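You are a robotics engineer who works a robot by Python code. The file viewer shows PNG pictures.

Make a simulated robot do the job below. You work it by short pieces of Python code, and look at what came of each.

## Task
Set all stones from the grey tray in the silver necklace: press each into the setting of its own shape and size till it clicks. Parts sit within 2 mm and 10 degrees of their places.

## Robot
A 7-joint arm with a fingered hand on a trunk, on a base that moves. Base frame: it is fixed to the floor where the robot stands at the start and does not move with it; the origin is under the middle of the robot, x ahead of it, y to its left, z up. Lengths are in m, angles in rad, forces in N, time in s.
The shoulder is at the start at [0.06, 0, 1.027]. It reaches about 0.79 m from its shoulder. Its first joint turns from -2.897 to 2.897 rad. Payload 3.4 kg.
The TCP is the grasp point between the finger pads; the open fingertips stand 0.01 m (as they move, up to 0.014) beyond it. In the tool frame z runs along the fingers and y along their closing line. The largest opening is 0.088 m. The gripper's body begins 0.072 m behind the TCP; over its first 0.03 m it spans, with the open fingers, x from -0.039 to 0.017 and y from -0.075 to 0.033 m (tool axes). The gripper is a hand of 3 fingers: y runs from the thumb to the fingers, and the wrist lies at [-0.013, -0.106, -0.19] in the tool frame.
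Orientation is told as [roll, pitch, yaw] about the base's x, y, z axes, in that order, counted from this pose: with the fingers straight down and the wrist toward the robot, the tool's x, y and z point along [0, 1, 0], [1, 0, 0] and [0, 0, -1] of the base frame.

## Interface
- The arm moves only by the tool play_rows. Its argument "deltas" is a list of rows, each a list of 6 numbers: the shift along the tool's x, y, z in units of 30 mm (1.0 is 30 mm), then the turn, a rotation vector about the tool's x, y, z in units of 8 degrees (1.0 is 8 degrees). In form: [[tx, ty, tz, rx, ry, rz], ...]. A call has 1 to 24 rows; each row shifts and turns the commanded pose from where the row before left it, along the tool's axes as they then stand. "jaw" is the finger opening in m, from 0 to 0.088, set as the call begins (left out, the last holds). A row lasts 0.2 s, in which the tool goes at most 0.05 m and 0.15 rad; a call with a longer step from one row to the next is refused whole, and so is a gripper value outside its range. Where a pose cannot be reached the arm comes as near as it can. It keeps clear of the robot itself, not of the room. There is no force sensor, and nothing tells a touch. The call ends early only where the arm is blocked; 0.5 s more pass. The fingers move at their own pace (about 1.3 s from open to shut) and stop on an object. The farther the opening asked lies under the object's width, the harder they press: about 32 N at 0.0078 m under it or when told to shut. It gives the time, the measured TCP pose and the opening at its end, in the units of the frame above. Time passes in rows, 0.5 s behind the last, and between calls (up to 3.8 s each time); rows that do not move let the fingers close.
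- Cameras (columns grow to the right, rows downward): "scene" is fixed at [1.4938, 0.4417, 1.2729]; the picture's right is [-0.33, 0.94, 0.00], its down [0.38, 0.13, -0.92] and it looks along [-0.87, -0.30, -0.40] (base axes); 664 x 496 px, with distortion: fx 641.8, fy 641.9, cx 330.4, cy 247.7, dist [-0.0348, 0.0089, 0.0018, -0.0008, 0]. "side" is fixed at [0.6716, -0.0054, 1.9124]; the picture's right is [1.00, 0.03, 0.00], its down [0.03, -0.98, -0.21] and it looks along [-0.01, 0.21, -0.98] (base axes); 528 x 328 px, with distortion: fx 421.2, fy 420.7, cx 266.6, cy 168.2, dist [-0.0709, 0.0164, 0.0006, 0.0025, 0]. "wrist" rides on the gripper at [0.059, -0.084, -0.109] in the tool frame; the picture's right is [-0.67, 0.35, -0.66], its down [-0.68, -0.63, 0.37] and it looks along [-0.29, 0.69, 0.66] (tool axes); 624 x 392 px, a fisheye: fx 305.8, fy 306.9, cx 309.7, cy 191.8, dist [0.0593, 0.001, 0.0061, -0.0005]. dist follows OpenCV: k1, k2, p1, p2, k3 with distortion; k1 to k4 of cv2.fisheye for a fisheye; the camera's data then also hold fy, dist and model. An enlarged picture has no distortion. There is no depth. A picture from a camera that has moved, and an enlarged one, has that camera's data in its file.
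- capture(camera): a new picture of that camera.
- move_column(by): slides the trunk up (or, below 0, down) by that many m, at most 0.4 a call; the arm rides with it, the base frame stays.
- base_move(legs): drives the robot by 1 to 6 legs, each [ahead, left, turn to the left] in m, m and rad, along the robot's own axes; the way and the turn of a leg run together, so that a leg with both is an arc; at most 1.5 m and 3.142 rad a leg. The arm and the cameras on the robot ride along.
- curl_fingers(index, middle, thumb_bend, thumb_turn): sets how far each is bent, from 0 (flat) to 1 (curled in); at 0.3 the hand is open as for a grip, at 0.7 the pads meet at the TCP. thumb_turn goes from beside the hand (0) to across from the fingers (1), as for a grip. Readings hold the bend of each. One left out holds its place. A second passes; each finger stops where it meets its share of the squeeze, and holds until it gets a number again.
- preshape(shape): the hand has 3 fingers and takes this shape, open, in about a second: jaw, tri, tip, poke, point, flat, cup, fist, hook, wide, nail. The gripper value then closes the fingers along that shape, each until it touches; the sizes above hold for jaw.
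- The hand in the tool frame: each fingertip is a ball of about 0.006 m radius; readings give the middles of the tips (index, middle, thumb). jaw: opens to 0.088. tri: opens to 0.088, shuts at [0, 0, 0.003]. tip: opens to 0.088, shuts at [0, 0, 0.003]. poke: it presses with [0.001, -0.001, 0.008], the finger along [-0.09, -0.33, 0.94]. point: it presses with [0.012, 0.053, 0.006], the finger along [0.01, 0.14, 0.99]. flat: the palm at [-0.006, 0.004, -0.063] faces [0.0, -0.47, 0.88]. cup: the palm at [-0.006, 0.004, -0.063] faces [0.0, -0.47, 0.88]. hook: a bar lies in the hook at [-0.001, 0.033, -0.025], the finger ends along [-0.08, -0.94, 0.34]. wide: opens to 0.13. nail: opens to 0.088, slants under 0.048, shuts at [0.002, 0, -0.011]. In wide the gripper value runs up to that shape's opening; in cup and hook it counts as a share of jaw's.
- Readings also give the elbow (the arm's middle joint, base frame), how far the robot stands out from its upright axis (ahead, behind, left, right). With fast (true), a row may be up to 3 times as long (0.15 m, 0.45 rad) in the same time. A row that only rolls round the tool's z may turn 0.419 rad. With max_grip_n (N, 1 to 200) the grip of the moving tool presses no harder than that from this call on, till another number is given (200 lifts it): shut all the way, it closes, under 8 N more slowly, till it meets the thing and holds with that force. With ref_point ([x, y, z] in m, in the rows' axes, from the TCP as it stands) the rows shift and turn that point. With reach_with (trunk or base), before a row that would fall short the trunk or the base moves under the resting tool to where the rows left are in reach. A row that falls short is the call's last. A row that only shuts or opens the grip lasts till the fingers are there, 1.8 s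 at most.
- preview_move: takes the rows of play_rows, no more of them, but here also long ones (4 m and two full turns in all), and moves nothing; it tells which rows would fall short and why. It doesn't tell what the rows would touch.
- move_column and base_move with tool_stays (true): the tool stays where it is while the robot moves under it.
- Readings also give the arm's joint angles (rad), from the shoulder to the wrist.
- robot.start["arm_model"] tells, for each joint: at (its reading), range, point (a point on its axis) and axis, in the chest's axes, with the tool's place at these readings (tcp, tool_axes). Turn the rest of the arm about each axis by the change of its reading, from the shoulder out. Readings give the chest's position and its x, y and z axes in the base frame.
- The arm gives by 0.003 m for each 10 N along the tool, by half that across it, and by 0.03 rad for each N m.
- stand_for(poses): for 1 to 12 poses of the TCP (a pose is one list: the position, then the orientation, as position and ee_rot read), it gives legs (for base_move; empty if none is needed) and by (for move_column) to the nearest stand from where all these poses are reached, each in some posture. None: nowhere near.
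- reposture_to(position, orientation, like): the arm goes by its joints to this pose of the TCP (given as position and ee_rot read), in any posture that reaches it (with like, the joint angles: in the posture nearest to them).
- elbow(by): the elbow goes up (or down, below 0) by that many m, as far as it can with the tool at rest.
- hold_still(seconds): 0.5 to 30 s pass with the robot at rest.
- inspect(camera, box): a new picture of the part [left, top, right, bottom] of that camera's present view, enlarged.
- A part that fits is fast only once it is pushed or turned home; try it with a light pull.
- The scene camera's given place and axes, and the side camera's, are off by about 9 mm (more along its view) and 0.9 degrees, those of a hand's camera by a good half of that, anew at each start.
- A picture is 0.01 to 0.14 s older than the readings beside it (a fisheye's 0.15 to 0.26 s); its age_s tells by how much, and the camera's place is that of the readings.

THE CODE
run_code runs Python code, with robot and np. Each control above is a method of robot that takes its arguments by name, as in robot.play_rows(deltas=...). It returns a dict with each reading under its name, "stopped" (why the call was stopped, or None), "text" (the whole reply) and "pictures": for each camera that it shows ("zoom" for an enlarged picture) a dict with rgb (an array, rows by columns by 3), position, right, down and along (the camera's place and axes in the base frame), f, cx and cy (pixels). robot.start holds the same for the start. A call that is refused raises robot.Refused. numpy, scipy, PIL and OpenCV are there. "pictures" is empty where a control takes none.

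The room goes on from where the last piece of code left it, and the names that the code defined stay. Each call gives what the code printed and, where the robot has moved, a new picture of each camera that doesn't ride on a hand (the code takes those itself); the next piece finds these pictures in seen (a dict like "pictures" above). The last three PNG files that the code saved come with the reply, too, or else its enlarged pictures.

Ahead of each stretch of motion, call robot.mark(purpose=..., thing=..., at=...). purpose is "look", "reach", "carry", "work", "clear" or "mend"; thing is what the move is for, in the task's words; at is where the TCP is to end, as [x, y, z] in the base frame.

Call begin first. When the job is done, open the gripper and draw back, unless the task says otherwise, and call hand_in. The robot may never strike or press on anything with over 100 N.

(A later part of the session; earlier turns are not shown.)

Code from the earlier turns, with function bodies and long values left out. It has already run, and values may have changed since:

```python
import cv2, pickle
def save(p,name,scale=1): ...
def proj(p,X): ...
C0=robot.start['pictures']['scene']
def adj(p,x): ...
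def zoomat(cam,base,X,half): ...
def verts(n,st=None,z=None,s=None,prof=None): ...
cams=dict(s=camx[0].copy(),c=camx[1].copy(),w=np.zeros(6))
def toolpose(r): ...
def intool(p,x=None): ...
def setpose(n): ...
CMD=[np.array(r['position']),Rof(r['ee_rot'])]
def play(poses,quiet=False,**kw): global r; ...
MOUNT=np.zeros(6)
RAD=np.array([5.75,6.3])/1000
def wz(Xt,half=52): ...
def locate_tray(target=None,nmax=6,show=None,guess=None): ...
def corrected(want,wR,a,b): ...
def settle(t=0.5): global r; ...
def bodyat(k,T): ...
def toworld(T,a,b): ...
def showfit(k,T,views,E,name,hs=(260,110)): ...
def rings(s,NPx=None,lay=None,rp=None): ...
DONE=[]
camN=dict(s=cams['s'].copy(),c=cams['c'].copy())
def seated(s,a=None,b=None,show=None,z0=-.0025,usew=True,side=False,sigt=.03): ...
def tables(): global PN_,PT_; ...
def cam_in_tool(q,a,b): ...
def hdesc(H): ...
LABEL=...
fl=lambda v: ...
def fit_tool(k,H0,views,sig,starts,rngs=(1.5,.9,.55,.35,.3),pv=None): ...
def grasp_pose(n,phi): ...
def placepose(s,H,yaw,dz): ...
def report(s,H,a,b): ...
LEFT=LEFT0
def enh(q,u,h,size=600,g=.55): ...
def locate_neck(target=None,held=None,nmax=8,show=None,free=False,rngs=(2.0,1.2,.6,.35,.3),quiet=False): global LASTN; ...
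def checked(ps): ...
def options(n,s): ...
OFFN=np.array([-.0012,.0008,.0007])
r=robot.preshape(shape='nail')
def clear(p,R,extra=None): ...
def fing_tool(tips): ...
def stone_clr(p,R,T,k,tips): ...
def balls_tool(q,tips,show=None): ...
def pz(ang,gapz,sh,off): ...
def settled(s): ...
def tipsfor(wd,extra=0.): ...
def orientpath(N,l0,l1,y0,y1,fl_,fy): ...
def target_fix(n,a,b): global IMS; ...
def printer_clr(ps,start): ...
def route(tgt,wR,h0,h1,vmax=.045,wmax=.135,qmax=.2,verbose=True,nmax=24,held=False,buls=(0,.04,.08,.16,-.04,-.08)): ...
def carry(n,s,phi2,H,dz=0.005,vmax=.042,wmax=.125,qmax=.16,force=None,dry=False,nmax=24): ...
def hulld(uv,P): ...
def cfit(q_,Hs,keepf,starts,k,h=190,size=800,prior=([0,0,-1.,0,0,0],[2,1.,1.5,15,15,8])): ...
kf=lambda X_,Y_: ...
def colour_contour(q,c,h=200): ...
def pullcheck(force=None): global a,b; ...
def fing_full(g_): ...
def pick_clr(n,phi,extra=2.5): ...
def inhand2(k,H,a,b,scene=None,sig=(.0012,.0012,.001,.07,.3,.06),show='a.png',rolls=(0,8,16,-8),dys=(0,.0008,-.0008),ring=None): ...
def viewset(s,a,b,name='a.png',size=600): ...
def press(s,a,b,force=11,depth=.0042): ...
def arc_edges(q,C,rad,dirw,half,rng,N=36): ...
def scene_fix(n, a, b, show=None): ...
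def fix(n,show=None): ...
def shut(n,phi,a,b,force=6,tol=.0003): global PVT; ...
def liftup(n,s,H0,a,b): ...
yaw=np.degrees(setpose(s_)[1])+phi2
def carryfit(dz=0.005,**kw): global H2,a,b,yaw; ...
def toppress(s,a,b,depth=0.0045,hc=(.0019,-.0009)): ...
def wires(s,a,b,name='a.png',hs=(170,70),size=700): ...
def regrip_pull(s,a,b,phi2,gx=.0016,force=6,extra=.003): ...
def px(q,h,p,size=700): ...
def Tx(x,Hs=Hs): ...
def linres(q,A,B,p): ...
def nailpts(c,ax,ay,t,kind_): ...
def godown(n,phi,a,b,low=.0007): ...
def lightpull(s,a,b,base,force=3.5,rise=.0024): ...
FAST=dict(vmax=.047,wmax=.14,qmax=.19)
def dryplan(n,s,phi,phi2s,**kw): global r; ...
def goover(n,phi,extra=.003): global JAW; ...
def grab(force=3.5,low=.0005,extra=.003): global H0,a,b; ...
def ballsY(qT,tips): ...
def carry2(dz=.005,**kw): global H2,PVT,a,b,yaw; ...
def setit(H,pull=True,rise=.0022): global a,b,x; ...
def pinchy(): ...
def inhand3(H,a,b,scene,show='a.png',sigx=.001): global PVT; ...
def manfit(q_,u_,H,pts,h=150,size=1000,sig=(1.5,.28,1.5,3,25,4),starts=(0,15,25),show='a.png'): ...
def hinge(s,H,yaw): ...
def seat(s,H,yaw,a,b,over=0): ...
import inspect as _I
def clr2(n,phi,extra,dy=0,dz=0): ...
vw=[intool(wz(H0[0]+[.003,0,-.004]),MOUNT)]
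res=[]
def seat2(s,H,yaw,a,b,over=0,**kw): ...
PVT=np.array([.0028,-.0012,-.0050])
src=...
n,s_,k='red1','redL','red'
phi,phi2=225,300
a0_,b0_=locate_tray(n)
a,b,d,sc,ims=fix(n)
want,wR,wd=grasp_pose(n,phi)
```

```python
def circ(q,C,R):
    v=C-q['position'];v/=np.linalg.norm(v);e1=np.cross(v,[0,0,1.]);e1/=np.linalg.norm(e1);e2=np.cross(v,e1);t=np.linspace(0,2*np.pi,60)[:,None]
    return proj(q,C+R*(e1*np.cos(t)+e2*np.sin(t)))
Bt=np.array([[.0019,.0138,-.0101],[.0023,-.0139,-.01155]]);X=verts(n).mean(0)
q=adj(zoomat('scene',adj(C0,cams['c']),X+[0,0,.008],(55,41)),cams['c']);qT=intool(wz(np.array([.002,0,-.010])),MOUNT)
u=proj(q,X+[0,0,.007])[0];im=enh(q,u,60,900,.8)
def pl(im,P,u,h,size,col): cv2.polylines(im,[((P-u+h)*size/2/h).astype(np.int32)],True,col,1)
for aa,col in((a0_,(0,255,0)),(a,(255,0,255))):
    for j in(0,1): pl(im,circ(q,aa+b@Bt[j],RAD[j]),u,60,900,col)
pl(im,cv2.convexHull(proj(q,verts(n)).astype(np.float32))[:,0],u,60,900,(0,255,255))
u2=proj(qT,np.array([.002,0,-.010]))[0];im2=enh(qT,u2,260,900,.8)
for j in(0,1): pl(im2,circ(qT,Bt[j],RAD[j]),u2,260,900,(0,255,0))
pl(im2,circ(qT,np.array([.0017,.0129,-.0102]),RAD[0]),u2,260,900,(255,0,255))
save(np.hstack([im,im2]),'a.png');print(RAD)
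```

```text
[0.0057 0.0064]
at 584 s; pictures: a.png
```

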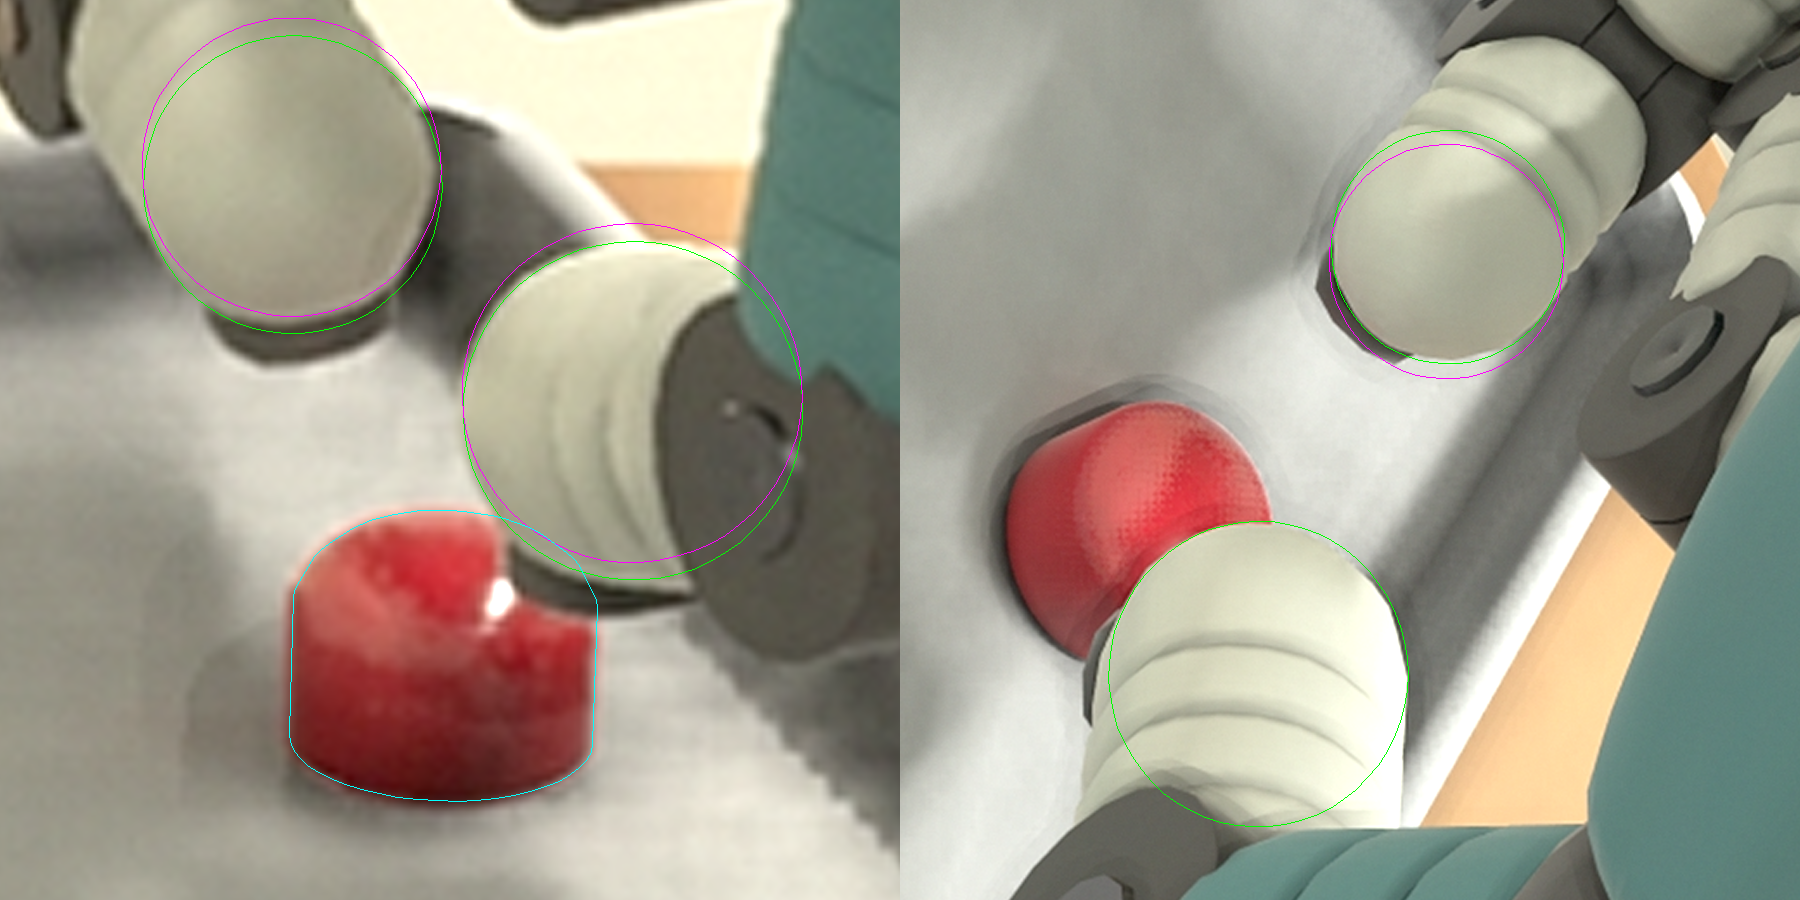

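```python
a=a0_+.3*(a-a0_);low=.0003
want,wR,wd=grasp_pose(n,phi);tp_,tR_=corrected(want,wR,a,b);tp_=tp_-[0,0,low];dz=CMD[0][2]-tp_[2]
play([(tp_+[0,0,dz*f],tR_) for f in(.7,.3,.06,0)]);settle()
a0_,b0_=locate_tray(n);a,b,d,sc,ims=fix(n)
print('to go in tool',np.round(b.T@(want-a)*1000,2),'tray-only',np.round(b.T@(want-a0_)*1000,2))
q=adj(zoomat('scene',adj(C0,cams['c']),X+[0,0,.008],(55,41)),cams['c'])
u=proj(q,X+[0,0,.004])[0];im=enh(q,u,60,900,.8)
for aa,col in((a0_,(0,255,0)),(a,(255,0,255))):
    for j in(0,1): pl(im,circ(q,aa+b@Bt[j],RAD[j]),u,60,900,col)
save(np.hstack([im,cv2.resize(ims[0],(900,900))]),'a.png')
```

```text
t 585.3 pos [0.5059 0.1577 0.8015] err mm [ 0.   0.7 -0. ] rot mrad [ 2.  5. -1.] gap 0.0156 tips [0.0027, 0.014, -0.0102] [0.0024, -0.0142, -0.0108]  {"joints allow a turn about the tool's z of": [2.793, -4.014]}
tray fix: vision-reading mm [-0.3   1.04  0.31] mrad [-0.1 -0.   0. ] vision-cmd [-0.39  1.72  0.28] [ 2.   5.  -1.5] {'red1': 0.02}
tray fix: vision-reading mm [-0.31  1.03  0.3 ] mrad [-0.1 -0.   0. ] vision-cmd [-0.41  1.71  0.27] [ 2.   5.  -1.5] {'red1': 0.02}
target red1 shift mm/deg [-0.04  0.03  0.  ] [(113, 0.02)] 93
scene fix: hand higher by 0.92 mm rest [-0.01  0.04  0.02] stone shift [-0.16  0.16] balls [[1.9, 14.0, -10.1], [2.5, -14.2, -11.5]] [0.26, 0.11]
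to go in tool [-0.86  1.15 -0.17] tray-only [-0.31  0.38 -1.08]
at 586 s; pictures: scene, side, a.png
```

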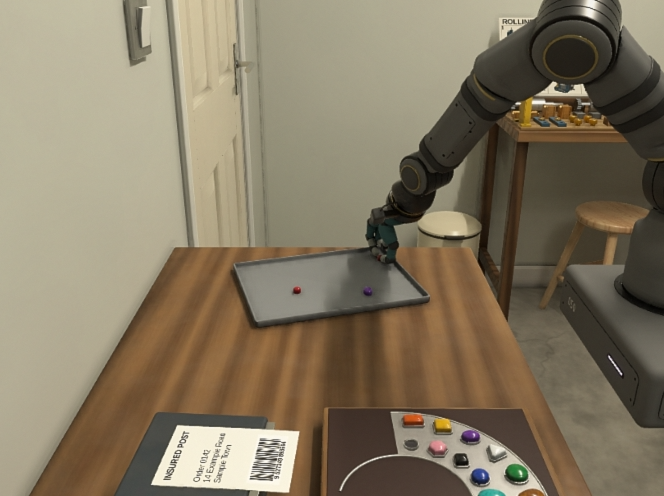

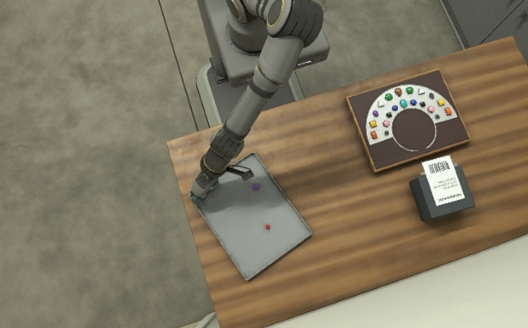

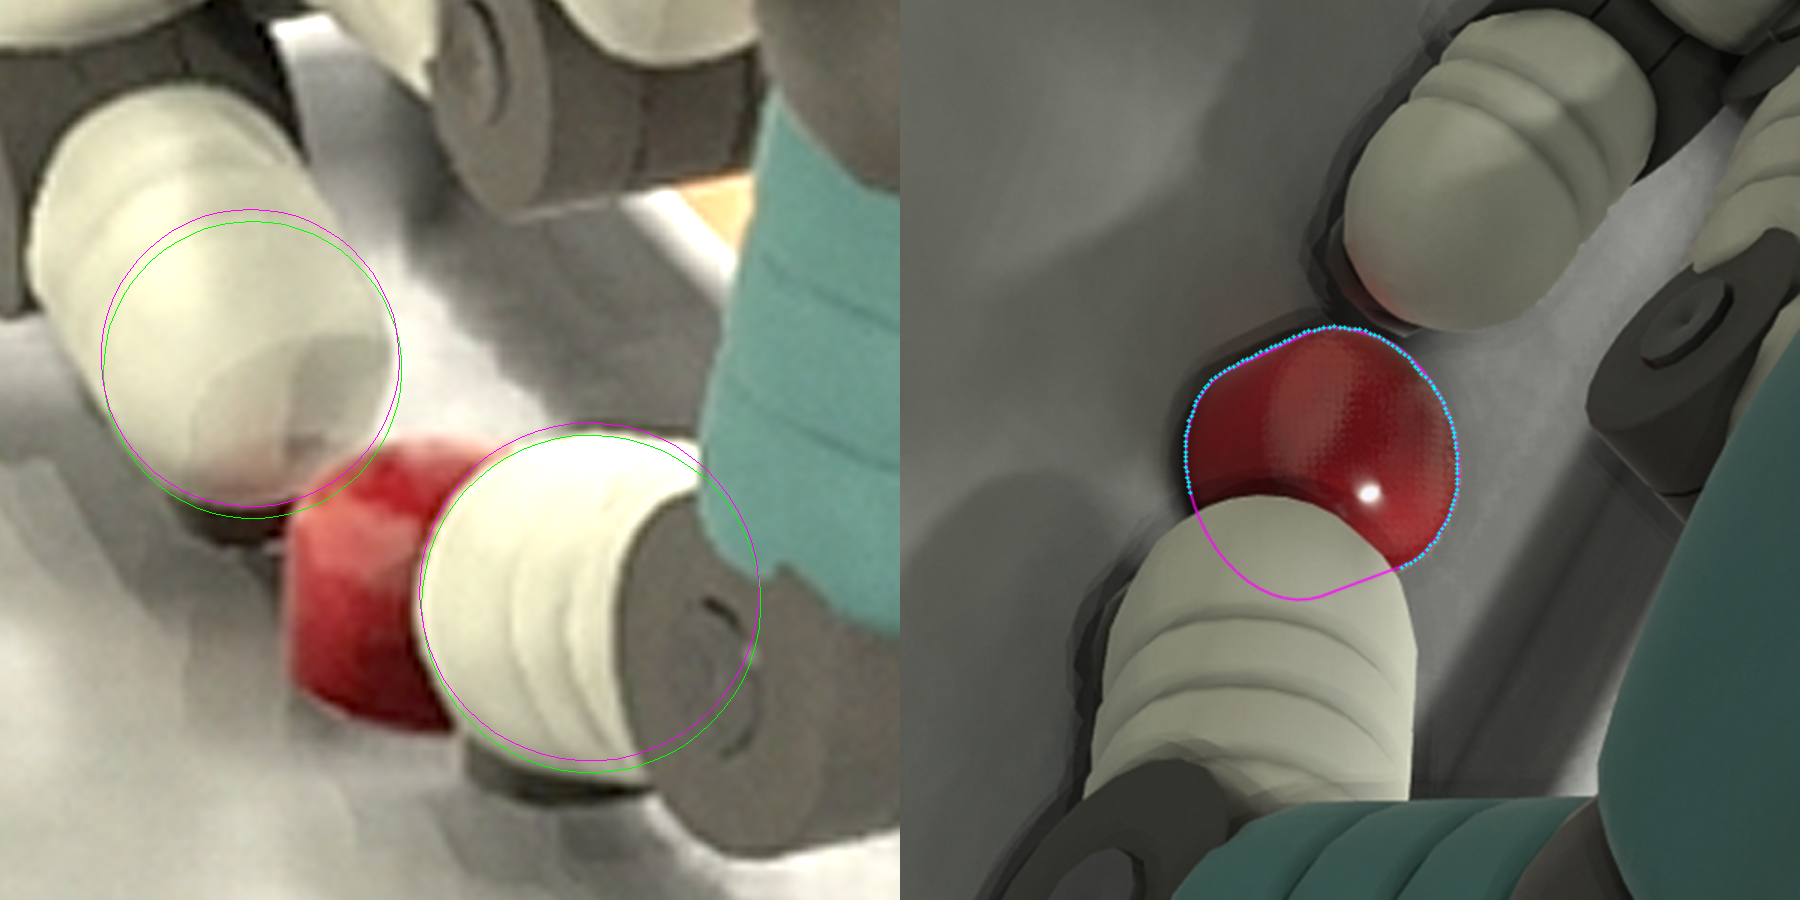

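```python
a=a0_+.8*(a-a0_)
a,b,H0=shut(n,phi,a,b,3.5,tol=.0003)
yc=pinchy();Bv=ballsY(intool(wz(np.array([.002,0,-.010])),MOUNT),r['fingertips']);print(np.round(Bv*1000,2))
q=adj(zoomat('scene',adj(C0,cams['c']),X+[0,0,.008],(55,41)),cams['c']);im=enh(q,u,60,900,.8)
for j in(0,1): pl(im,circ(q,a+b@Bv[j],RAD[j]),u,60,900,(0,255,0))
pl(im,cv2.convexHull(proj(q,bodyat(k,toworld(H0,a,b))).astype(np.float32))[:,0],u,60,900,(0,255,255))
save(np.hstack([im,cv2.resize(IMS[0],(900,900))]),'a.png')
```

```text
t 586.9 pos [0.5042 0.1575 0.8029] err mm [-0.5  0.7  1.4] rot mrad [ 2.  5. -1.] gap 0.0074 tips [0.0031, 0.008, -0.0112] [0.0018, -0.0117, -0.0119]  {"joints allow a turn about the tool's z of": [2.793, -4.014]}
0.0069 [[0.0029, 0.0078, -0.01], [0.0018, -0.0117, -0.0119]]
target red1 shift mm/deg [0.61 1.22 0.  ] [(63, 0.02)] 60
TCP height -2.25 pivot mm [ 0.68 -1.67 -6.75] base z -2.25 roll 0.1 pitch 0.2 yaw 135.0 fingers say y -1.3
thumb ball [  2.1 -11.5 -11.7] pinch centre y -1.47 readings say -1.65
[[  2.63   8.62 -10.23]
 [  2.11 -11.46 -11.67]]
at 587 s; pictures: scene, side, a.png
```

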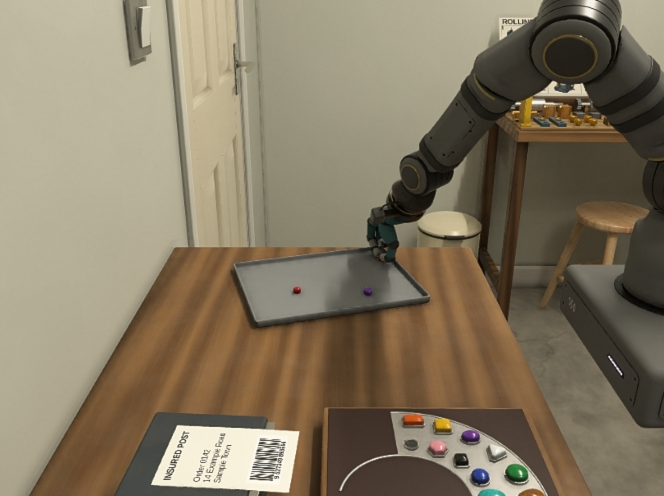

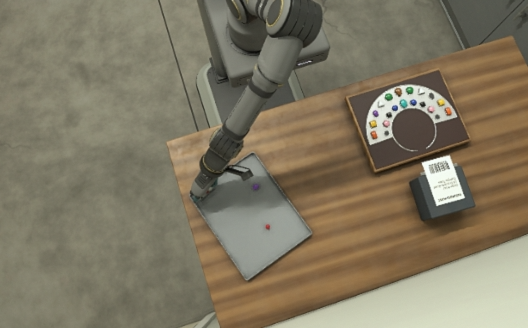

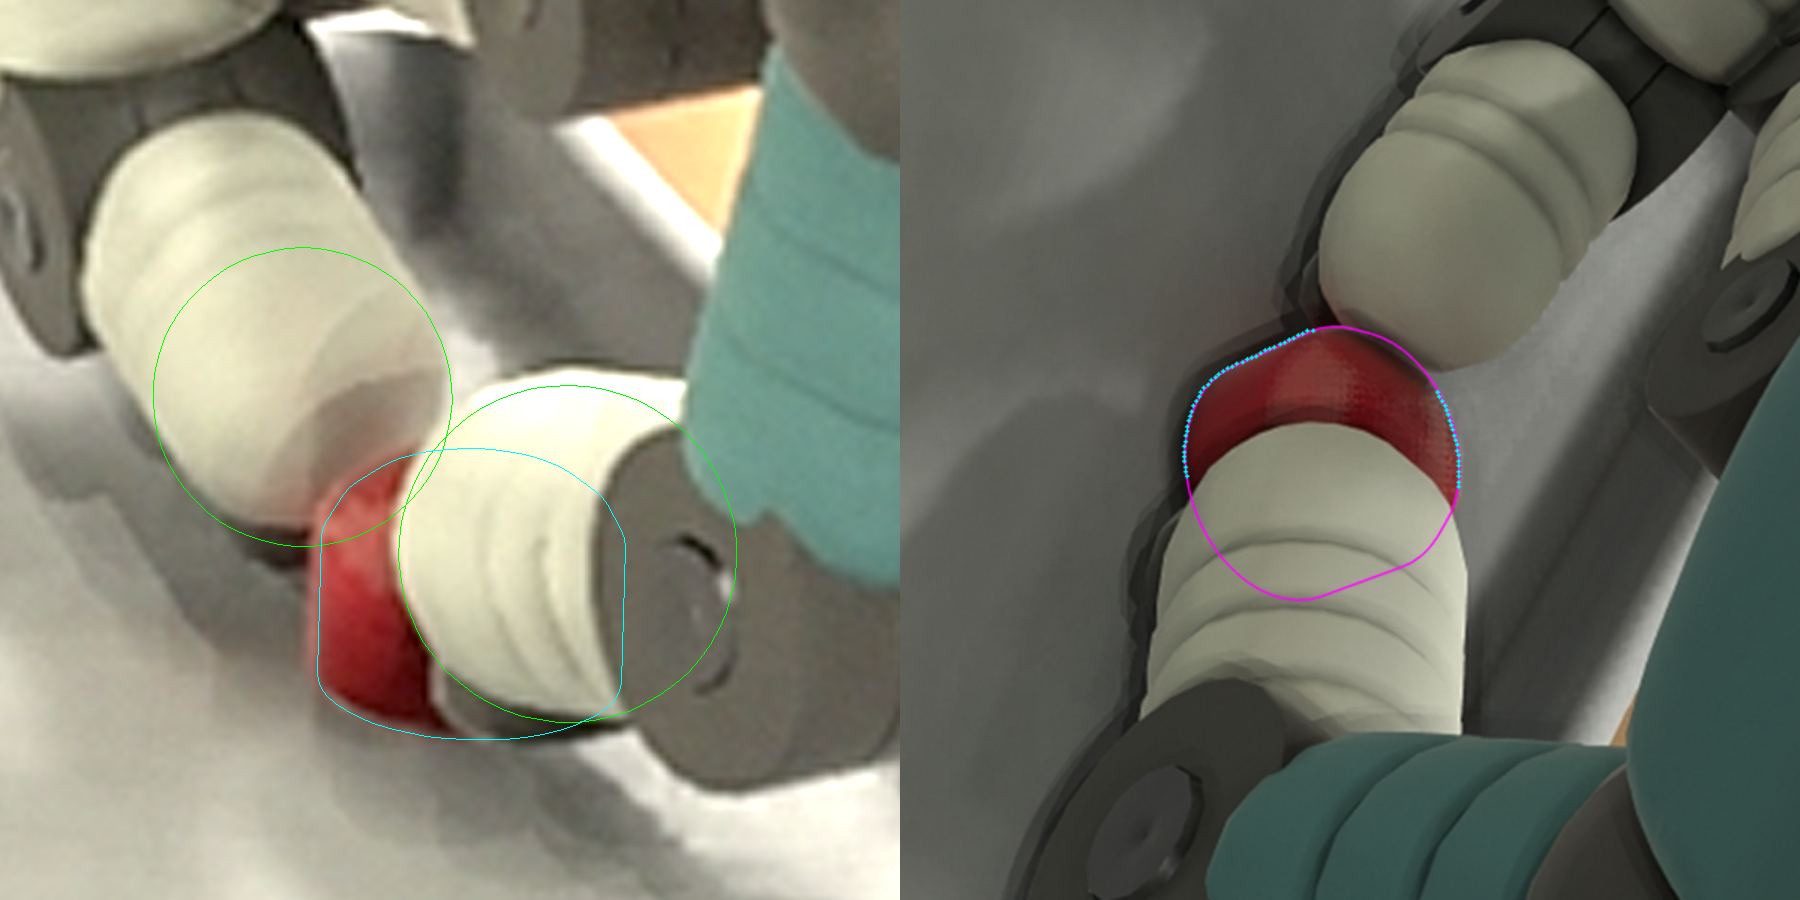

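```python
H0=(H0[0]+np.array([-.00015,.0003,.0004]),H0[1])
print(carry2(held=1.5))
```

```text
route 17 rows bulge 0.04 turn 0.02 0.96 top 0.863 max joint step 0.18 margin 0.22 end [-0.65  0.42 -0.09  2.07  0.26  0.   -0.2 ] printer 63 bias [ 0.04  0.19 -0.01] zmax -0.0 xrange 0.0 0.08
t 591.3 pos [0.9813 0.3274 0.8303] err mm [-0.1  0.7 -2. ] rot mrad [ 2.  6. -3.] gap 0.0059 tips [0.0029, 0.0078, -0.01] [0.0021, -0.0104, -0.01]  {"joints allow a turn about the tool's z of": [0.0, 0.0]}
neck fix: vision-reading mm [-1.42  0.25  2.11] mrad [-0.2  0.   0.2] vision-cmd [-1.74  0.95  0.22] [ 2.1  5.9 -3.2] sd [0.14 0.22 0.27] {'redL': (10, 0.02), 'hexL': (24, 0.08)}
gap 0.0059 joints [-0.654, 0.428, -0.094, 2.072, 0.225, 0.005, -0.161]
thumb ball [  2.2 -11.1 -11.6] pinch centre y -1.08 readings say -1.0
   pivot mm [ 1.43 -1.1  -5.78] base z -1.30 roll -5.7 pitch 0.1 yaw 135.2 [(2, 0.12), (5, 0.02)] 4
stone vs redL (tool x,y; height) mm [ 0.22 -0.25  4.49] yaw 0
(array([ 0.0002, -0.0002, -0.0045]), 0)
at 592 s; pictures: scene, side, a.png
```

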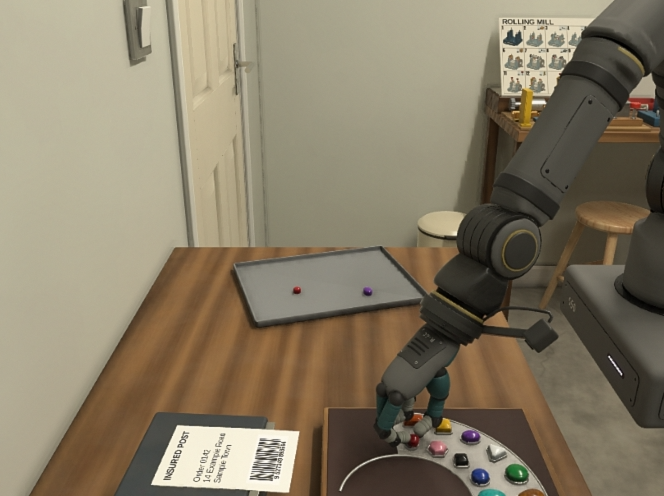

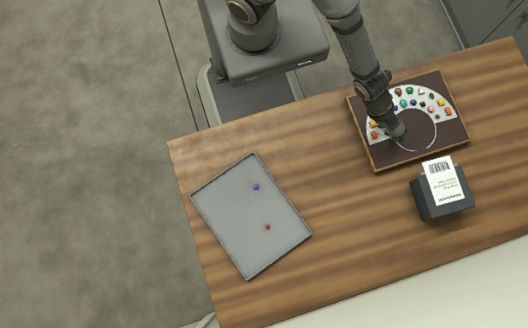

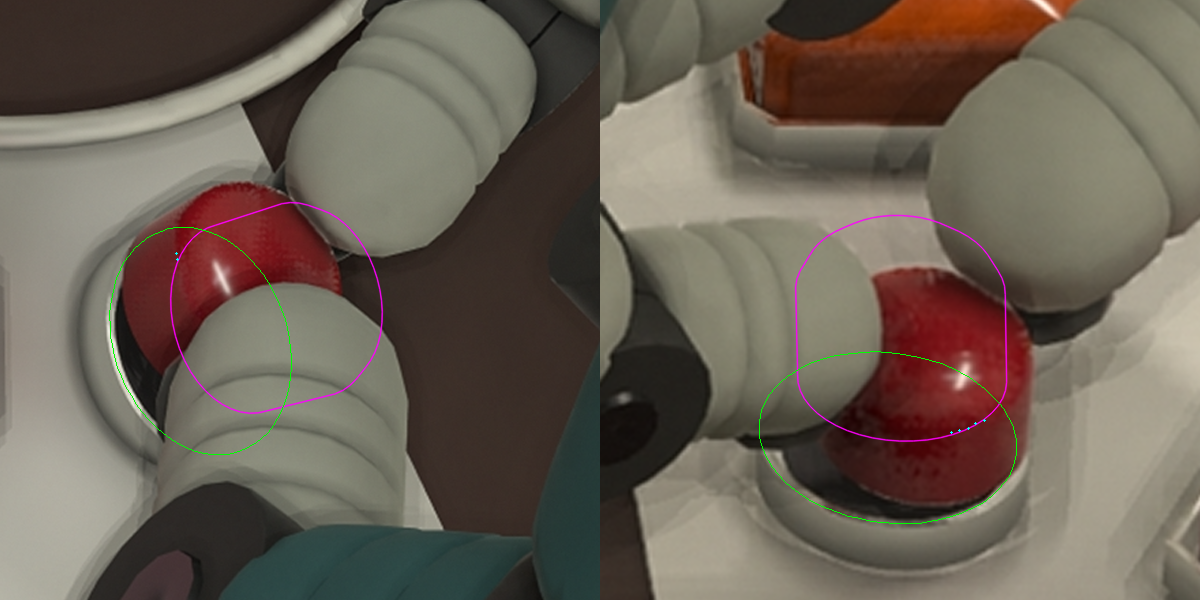

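```python
def widefit(dxs=(.002,.003,.004,.005),dzs=(.001,.0022),rolls=(0,12,24)):
    global vw,res
    vw=[intool(wz(H0[0]+[.003,0,-.003]),MOUNT)];X=toworld(H0,a,b)[0]+[0,0,.002];hs=[220]
    if proj(adj(C0,camN['c']),X)[0][1]<486: vw.append(cam_in_tool(adj(zoomat('scene',adj(C0,camN['c']),X,(55,41)),camN['c']),a,b));hs.append(110)
    res=[];yc=pinchy()
    for dx in dxs:
        for dz in dzs:
            Hs=(np.array([H0[0][0]+dx,yc,H0[0][2]+dz]),H0[1]);o=fit_tool(k,Hs,vw,(.0015,.0004,.001,.07,.3,.1),rolls,rngs=(1.5,1.1,.8,.55,.35,.3),pv=PVT);res.append(o);print(hdesc(o[0]),o[1][3],round(o[1][0]))
    Hn,(sc,x_,E,rs)=max(res,key=lambda o:o[1][0]);ims=showfit(k,Hn,[(q,None) for q in vw],E,None,hs);Rg=(rings(s_)[0]-a)@b
    for im,q,h in zip(ims,vw,hs):
        u=proj(q,bodyat(k,Hn).mean(0))[0];cv2.polylines(im,[((proj(q,Rg)-u+h)*300/h).astype(np.int32)],True,(0,255,0),1)
    save(np.hstack(ims),'a.png');report(s_,Hn,a,b);print('lowest over rim',(bodyat(k,toworld(Hn,a,b))[:,2].min()-setpose(s_)[0][2])*1000);return Hn
Hn=widefit()
```

```text
thumb ball [  2.2 -11.1 -11.6] pinch centre y -1.08 readings say -1.0
pivot mm [ 4.05 -0.9  -3.82] base z 0.66 roll 5.0 pitch -0.5 yaw 135.1 [(77, 0.03), (49, 0.06)] 87
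pivot mm [ 4.03 -0.88 -3.81] base z 0.68 roll 4.6 pitch 0.0 yaw 135.1 [(82, 0.03), (41, 0.05)] 89
pivot mm [ 4.06 -0.9  -3.82] base z 0.66 roll 5.3 pitch -0.4 yaw 135.1 [(77, 0.03), (49, 0.06)] 87
pivot mm [ 4.04 -0.9  -3.81] base z 0.68 roll 5.0 pitch -0.7 yaw 135.1 [(76, 0.03), (49, 0.05)] 92
pivot mm [ 4.08 -0.9  -3.83] base z 0.65 roll 5.7 pitch -0.3 yaw 135.2 [(76, 0.03), (49, 0.06)] 84
pivot mm [ 4.05 -0.9  -3.81] base z 0.67 roll 5.2 pitch -0.7 yaw 135.1 [(77, 0.03), (49, 0.05)] 91
pivot mm [ 4.07 -0.89 -3.84] base z 0.64 roll 4.4 pitch 2.3 yaw 135.2 [(78, 0.05), (49, 0.04)] 83
pivot mm [ 4.07 -0.9  -3.82] base z 0.66 roll 5.4 pitch -0.5 yaw 135.1 [(77, 0.03), (50, 0.06)] 89
stone vs redL (tool x,y; height) mm [ 2.9  -0.02  2.67] yaw 0
lowest over rim 1.9717341729035276
at 592 s; pictures: a.png
```

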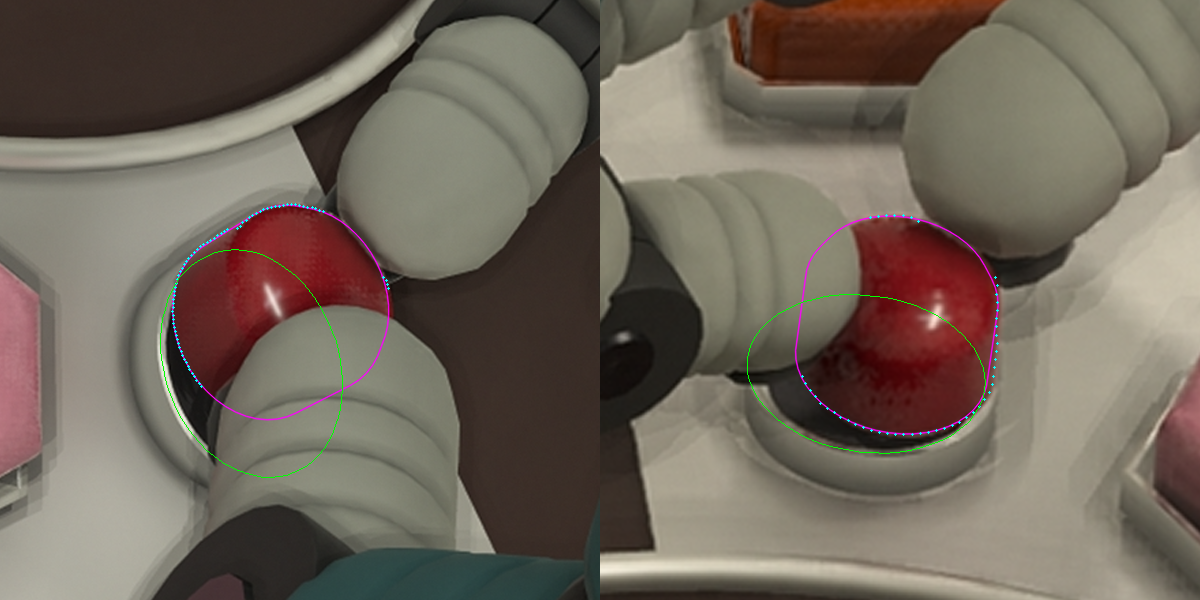

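```python
H2=(Hn[0]+[.0003,0,.0001],Hn[1]);PVT=np.array([.0025,-.001,-.0048]);base=(a-CMD[0])[2]
a,b=seat2(s_,H2,yaw,a,b,max_grip_n=2.5);x=seated(s_,a,b,z0=-.0012);wires(s_,a,b,size=550)
```

```text
[[-2.7  0.   0.1]
 [-2.7  0.   0.6]
 [-2.7  0.   3. ]
 [-3.2  0.   4.6]]
t 592.8 pos [0.9802 0.3237 0.8263] err mm [ 0.8 -0.6 -1.3] rot mrad [6. 5. 0.] gap 0.0059 tips [0.0029, 0.0078, -0.01] [0.0021, -0.0104, -0.01]  {"joints allow a turn about the tool's z of": [0.0, -3.316]}
neck fix: vision-reading mm [-1.59  0.01 -0.16] mrad [-0.  0.  0.] vision-cmd [-0.69 -0.55 -1.51] [6.5 4.9 0.5] sd [0.22 0.49 0.65] {'redL': (13, 0.06), 'hexL': (26, 0.07)}
TCP over rim -3.2 err in tool [-0.49  1.77  1.72] 0.0059 [[0.0029, 0.0078, -0.01], [0.0021, -0.0104, -0.01]]
seated redL mm [ 0.14  0.   -1.36] rot deg [0.1 0.7 0. ] [(21, 0.03), (3, 0.01)]
at 593 s; pictures: scene, side, a.png
```

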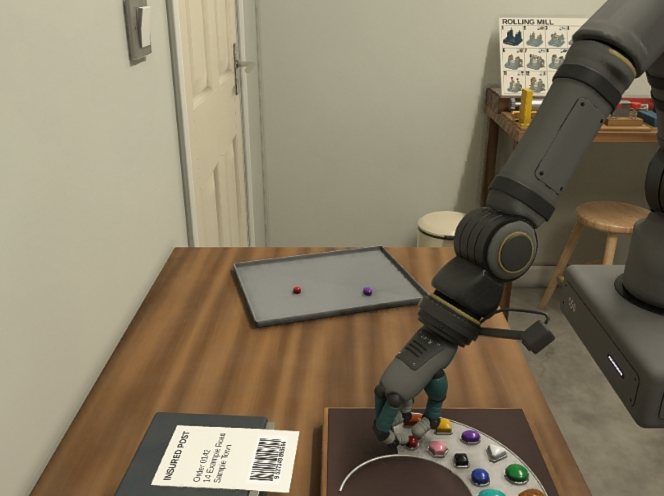

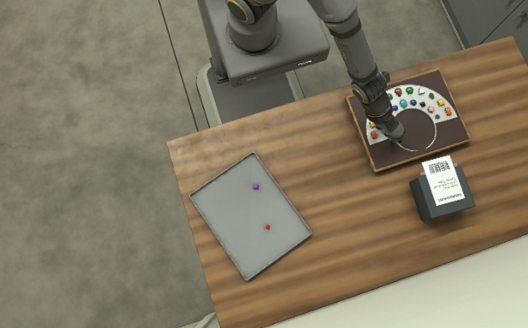

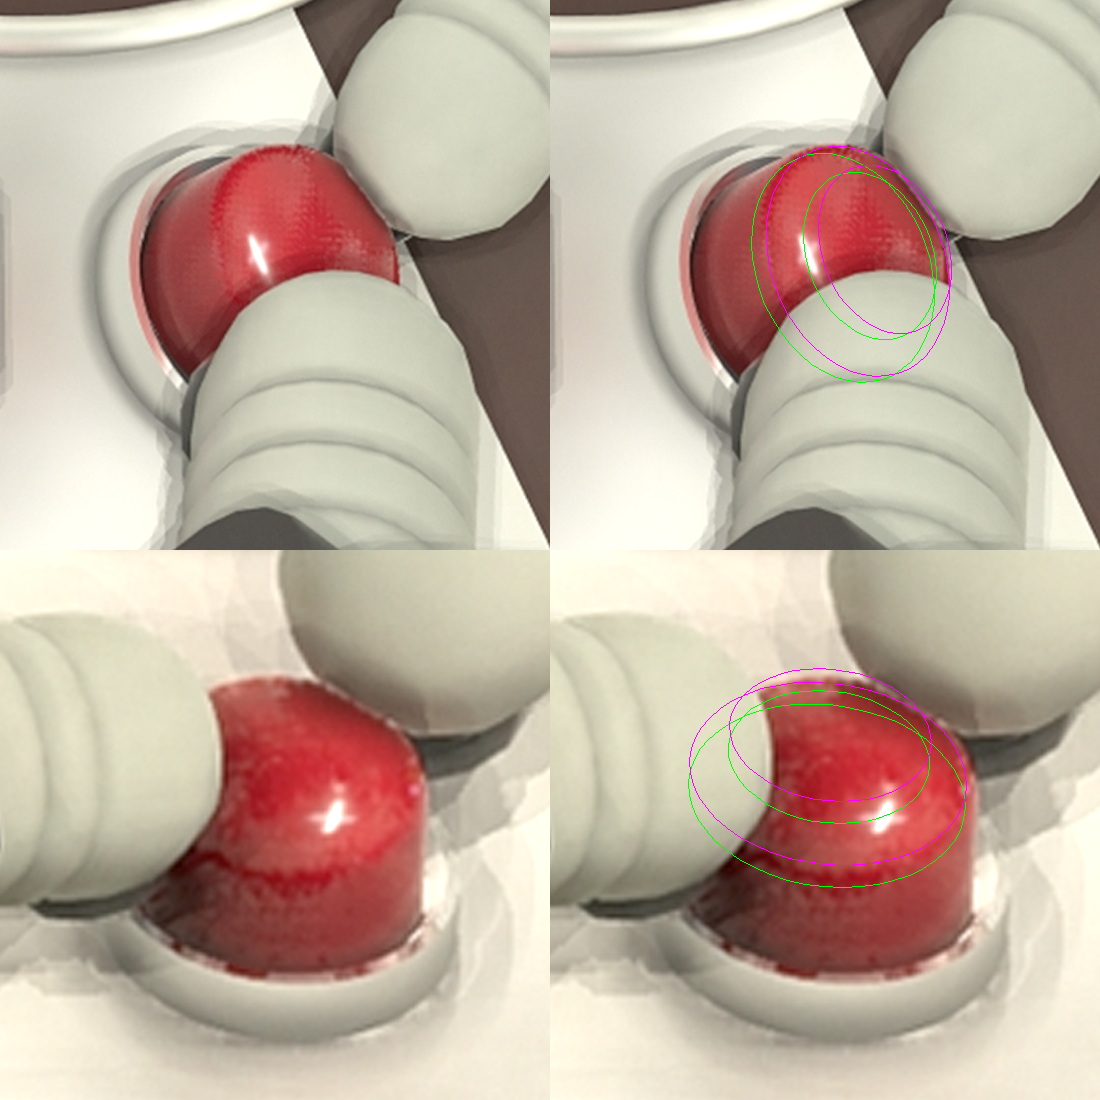

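```python
a,b=press(s_,a,b,force=5,depth=.0045);x=seated(s_,a,b,z0=-.0018);wires(s_,a,b,size=550)
```

```text
t 594.5 pos [0.9801 0.325  0.825 ] err mm [0.7 0.7 1.9] rot mrad [ 9.  2. -2.] gap 0.0066 tips [0.0021, 0.0081, -0.0104] [0.0015, -0.0104, -0.0114]  {"joints allow a turn about the tool's z of": [0.0, -3.316]}
neck fix: vision-reading mm [-2.35 -0.83  0.45] mrad [ 0.1 -0.4 -0.7] vision-cmd [-1.64 -0.09  2.3 ] [ 9.   1.1 -2.2] sd [0.19 0.38 0.54] {'redL': (18, 0.04), 'hexL': (29, 0.07), 'sqL': (35, 0.05)}
TCP over rim -3.89 0.0066 [[0.0021, 0.0081, -0.0104], [0.0015, -0.0104, -0.0114]]
seated redL mm [-0.06  0.03 -2.26] rot deg [-0.3 -0.5  0. ] [(22, 0.04), (9, 0.07)]
at 595 s; pictures: scene, side, a.png
```

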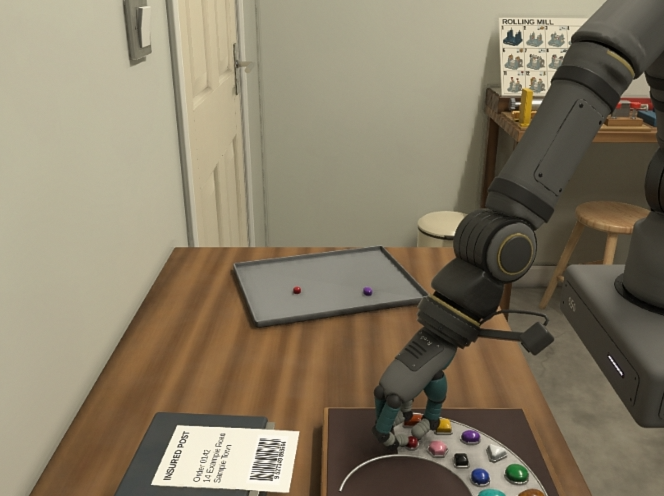

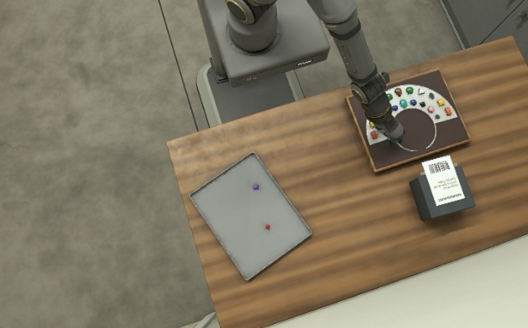

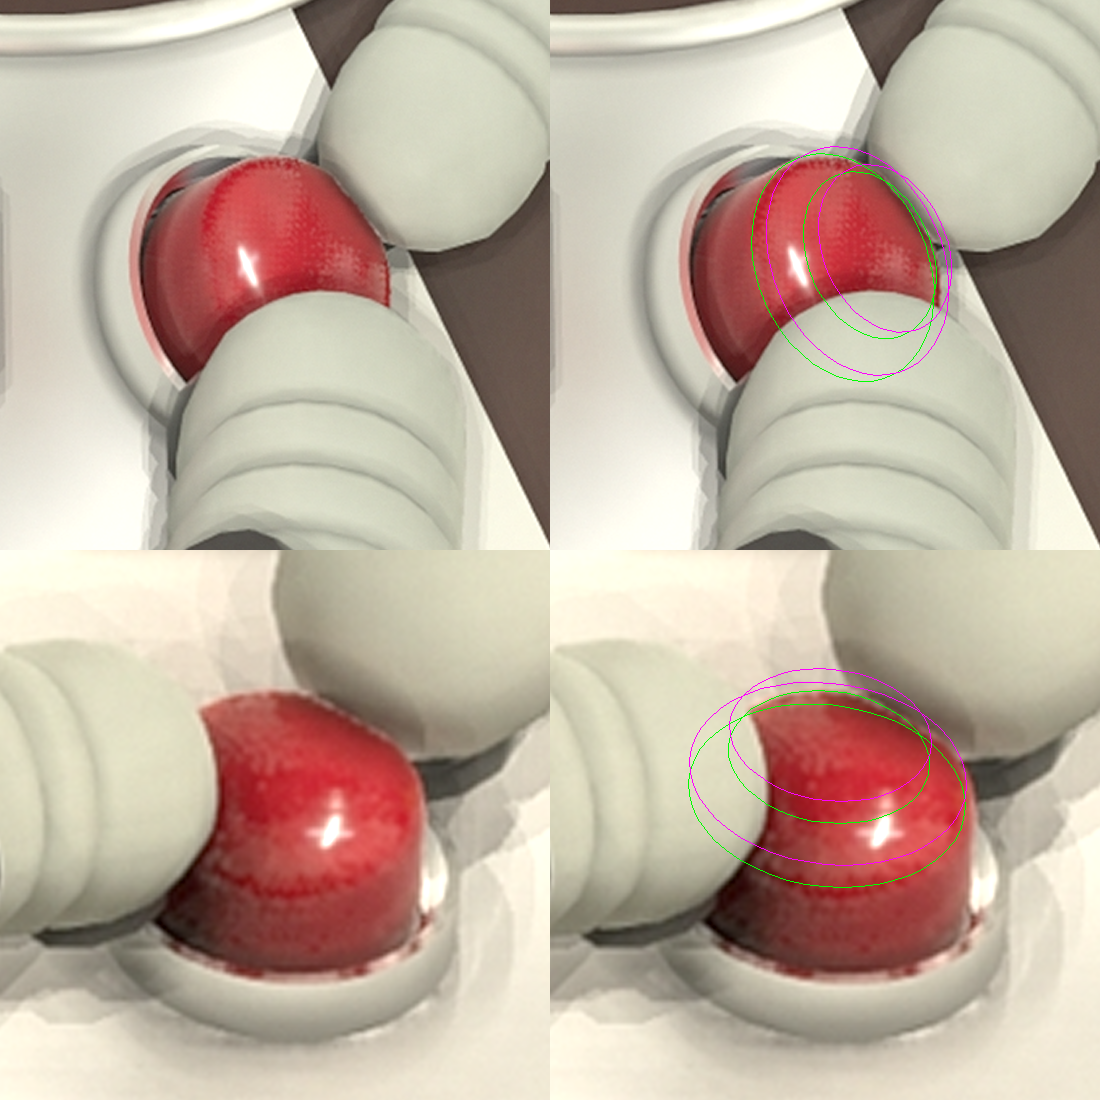

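```python
a,b=lightpull(s_,a,b,base,force=3,rise=.0017);x=seated(s_,a,b,z0=-.0015);wires(s_,a,b,size=500)
```

```text
t 596.1 pos [0.9792 0.3238 0.8255] err mm [-0.2 -0.5 -1.4] rot mrad [7. 4. 0.] gap 0.0053 tips [0.003, 0.0079, -0.0102] [0.0017, -0.011, -0.0114]  {"joints allow a turn about the tool's z of": [0.0, -3.316]}
neck fix: vision-reading mm [-1.05  0.44  0.41] mrad [ 0.  -0.9 -1.4] vision-cmd [-1.14  0.08 -1.03] [ 7.3  3.4 -1. ] sd [0.19 0.39 0.56] {'redL': (17, 0.05), 'hexL': (26, 0.08), 'sqL': (33, 0.06)}
hand rose 0.46 TCP over rim -3.43 gap 0.0053 [[0.003, 0.0079, -0.0102], [0.0017, -0.011, -0.0114]]
seated redL mm [-0.06  0.07 -2.3 ] rot deg [-0.2 -0.3  0. ] [(23, 0.03), (10, 0.04)]
at 597 s; pictures: scene, side, a.png
```

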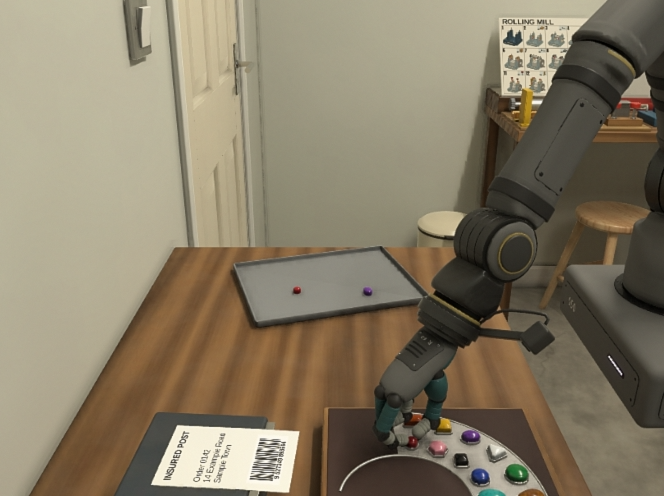

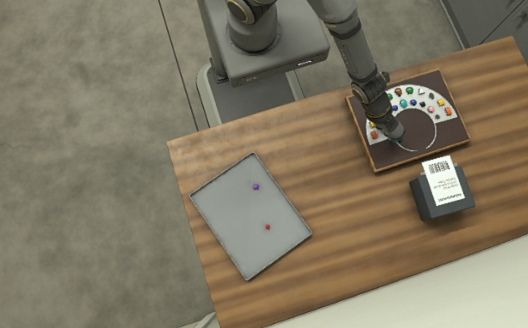

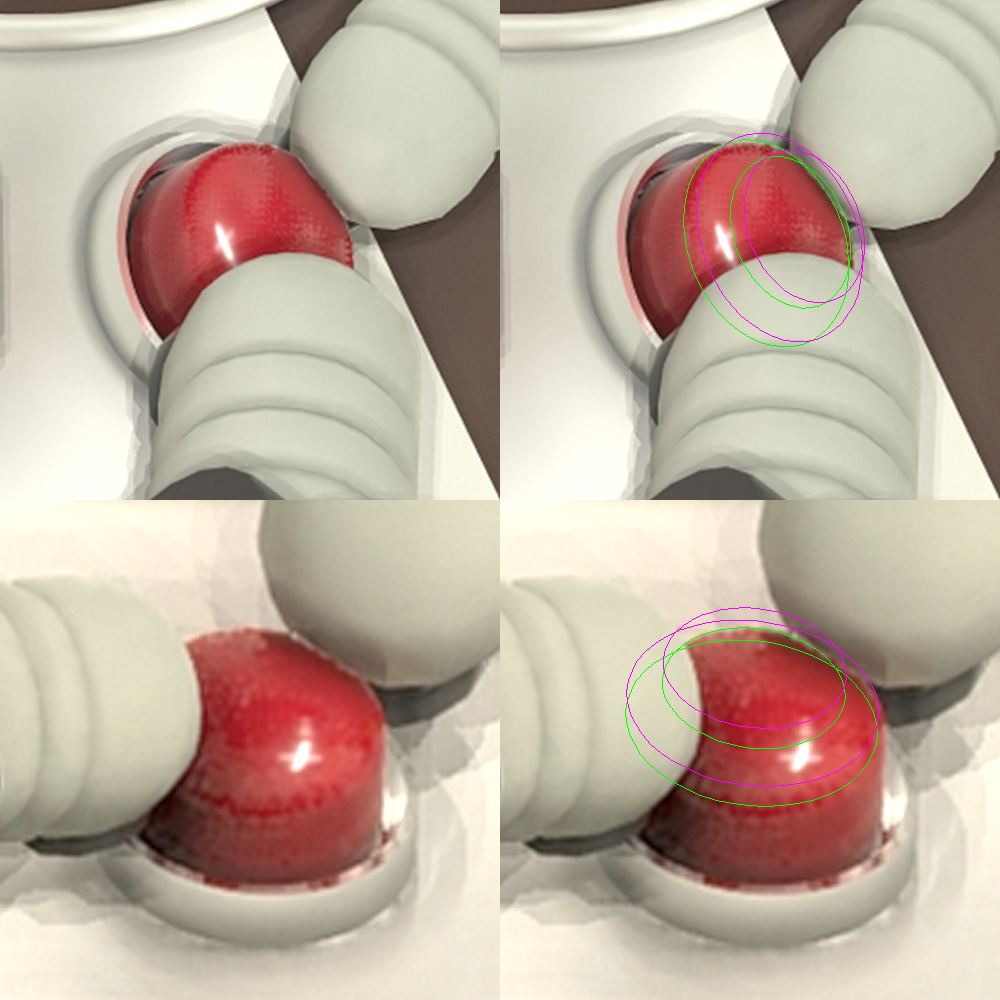

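```python
DONE.append(s_);tables();GOV=(.0004,-.0019,.0017)
options('red2','redR')
for ph in(270,285,300):
    print(ph);dryplan('red2','redR',ph,(330,),held=.4);print()
def carry3(drift=(.0028,0,.0018),dz=.0042,**kw):
    global a,b,yaw,H2,PVT
    yaw=np.degrees(setpose(s_)[1])+phi2;Hc=(H0[0]+drift,H0[1]);want,wR=placepose(s_,Hc,yaw,dz)
    ps=route(want-OFFN,wR,.045,.03,**dict(dict(FAST,held=.4),**kw));checked(ps);assert len(ps)<=24
    robot.mark(purpose='carry',thing=LABEL[k],at=fl(want-[0,0,dz+.002]));LEFT.remove(n)
    play(ps);settle();a,b=locate_neck(held=(k,Hc),free=True);print('gap',r['finger_gap'],'joints',r['joint angles'])
    PVT=np.array([.0024,-.001,-.0048]);return widefit(dxs=(-.001,.001,.0025,.004),dzs=(.0008,.0022),rolls=(0,12))
```

```text
red2 0 69.8 0.543 53.21 {}
red2 195 -95.2 0.513 46.2 {}
red2 210 -80.2 0.486 45.04 {}
red2 225 -65.2 0.461 45.04 {}
red2 240 -50.2 0.442 46.27 {}
red2 255 -35.2 0.429 49.53 {}
red2 270 -20.2 0.425 48.81 {}
red2 285 -5.2 0.43 44.84 {}
red2 300 9.8 0.443 42.81 {}
red2 315 24.8 0.463 42.82 {}
red2 330 39.8 0.488 44.89 {}
red2 345 54.8 0.515 48.88 {}
redR 0 90.0 0.492 {'rectR': 3.5}
redR 225 -45.0 0.554 {'sqR': 3.1}
redR 240 -30.0 0.526 {'sqR': 3.1}
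redR 255 -15.0 0.5 {'hexR': 2.3}
redR 270 0.0 0.477 {'hexR': -0.6}
redR 285 15.0 0.459 {'hexR': -1.5}
redR 300 30.0 0.449 {'hexR': -1.4}
redR 315 45.0 0.448 {'hexR': 1.1}
redR 330 60.0 0.455 {}
redR 345 75.0 0.471 {'rectR': 3.8}
270
approach route 13 rows bulge 0 turn 0.02 0.96 top 0.87 max joint step 0.1 margin 0.44 end [ 0.07  0.69 -0.21  1.73  0.37  0.1  -0.19] printer 61 bias [ 0.04  0.18 -0.02] zmax 0.0 xrange -0.01 0.04
  carry 330 route 16 rows bulge 0 turn 0.02 0.96 top 0.862 max joint step 0.1 margin 0.55 end [-0.52  0.75  0.29  1.55  0.1   0.25 -0.47] printer 36 bias [-0.02  0.22  0.  ] zmax 0.01 xrange -0.02 0.04

285
approach route 13 rows bulge 0 turn 0.02 0.96 top 0.87 max joint step 0.18 margin 0.44 end [ 0.46  0.7   0.19  1.7   0.29  0.13 -0.54] printer 62 bias [ 0.04  0.19 -0.01] zmax 0.01 xrange -0.01 0.04
  carry 330 route 16 rows bulge 0 turn 0.12 0.97 top 0.862 max joint step 0.12 margin 0.56 end [-0.51  0.75  0.3   1.55  0.09  0.25 -0.46] printer 36 bias [-0.02  0.23 -0.02] zmax 0.0 xrange -0.02 0.04

300
approach route 13 rows bulge 0 turn 0.02 0.7 top 0.87 max joint step 0.19 margin 0.44 end [ 0.71  0.79  0.45  1.63  0.23  0.25 -0.85] printer 62 bias [0.06 0.19 0.01] zmax 0.03 xrange -0.0 0.06
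  carry 330 route 16 rows bulge 0 turn 0.25 0.97 top 0.862 max joint step 0.14 margin 0.57 end [-0.5   0.75  0.31  1.55  0.07  0.25 -0.44] printer 37 bias [-0.03  0.24 -0.02] zmax 0.0 xrange -0.03 0.04

at 597 s; pictures: none, as the robot has not moved
```

```python
n,s_,k='red2','redR','red';phi,phi2=300,330;TILT=0;GOV=(.0004,-.0019,.0017)
goover(n,phi,.003)
a0_,b0_=locate_tray(n);a,b,d,sc,ims=fix(n)
want,wR,wd=grasp_pose(n,phi);print('to go',np.round((want-a)*1000,2),'tray-only',np.round((want-a0_)*1000,2))
if sc>35 and np.abs(d[:2]).max()<.0015 and abs(a[2]-a0_[2])<.001:
    a,b,d,sc,ims2=godown(n,phi,a,b,.0002);ims=ims[1:]+ims2
save(np.hstack(ims),'a.png')
```

```text
route 13 rows bulge 0 turn 0.02 0.7 top 0.87 max joint step 0.19 margin 0.44 end [ 0.71  0.79  0.45  1.63  0.23  0.25 -0.85] printer 62 bias [0.06 0.19 0.01] zmax 0.03 xrange -0.0 0.06
t 599.7 pos [0.6701 0.0695 0.8106] err mm [ 1.  -0.1 -0.6] rot mrad [ 6. -1.  1.] gap 0.0148 tips [0.0025, 0.0133, -0.0104] [0.0011, -0.0135, -0.0129]  {"joints allow a turn about the tool's z of": [2.269, -1.222]}
tray fix: vision-reading mm [-2.15 -0.21  0.19] mrad [-0.   0.1  0. ] vision-cmd [-1.13 -0.03 -0.9 ] [ 3.6 -0.1  1.1] {'red2': 0.02}
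tray fix: vision-reading mm [-2.15 -0.2   0.19] mrad [-0.   0.1  0. ] vision-cmd [-1.13 -0.03 -0.9 ] [ 3.6 -0.1  1.1] {'red2': 0.02}
target red2 shift mm/deg [ 0.02  0.   -0.  ] [(102, 0.02)] 96
scene fix: hand higher by 0.58 mm rest [ 0.02 -0.01  0.02] stone shift [ 0.06 -0.01] balls [[2.2, 13.5, -10.1], [2.2, -13.8, -11.5]] [0.16, 0.18]
to go [ 1.72  0.21 -7.98] tray-only [ 1.73  0.73 -7.4 ]
t 601.1 pos [0.6716 0.0699 0.8031] err mm [0.8 0.1 0.1] rot mrad [ 7. -0.  2.] gap 0.0148 tips [0.0025, 0.0133, -0.0104] [0.0011, -0.0135, -0.0129]  {"joints allow a turn about the tool's z of": [2.269, -1.222]}
tray fix: vision-reading mm [-1.01  0.05 -0.22] mrad [ 0.  -0.1 -0. ] vision-cmd [-0.41  0.41 -0.53] [ 7.2 -0.4  2.2] {'red2': 0.02}
target red2 shift mm/deg [ 0.    0.01 -0.  ] [(98, 0.02)] 85
scene fix: hand higher by 0.29 mm rest [ 0.02 -0.06  0.07] stone shift [ 0.04 -0.01] balls [[2.2, 13.5, -10.1], [2.2, -13.8, -11.5]] [0.15, 0.21]
to go in tool [-0.73 -0.19 -0.12] yaw 0.1
at 602 s; pictures: scene, side, a.png
```

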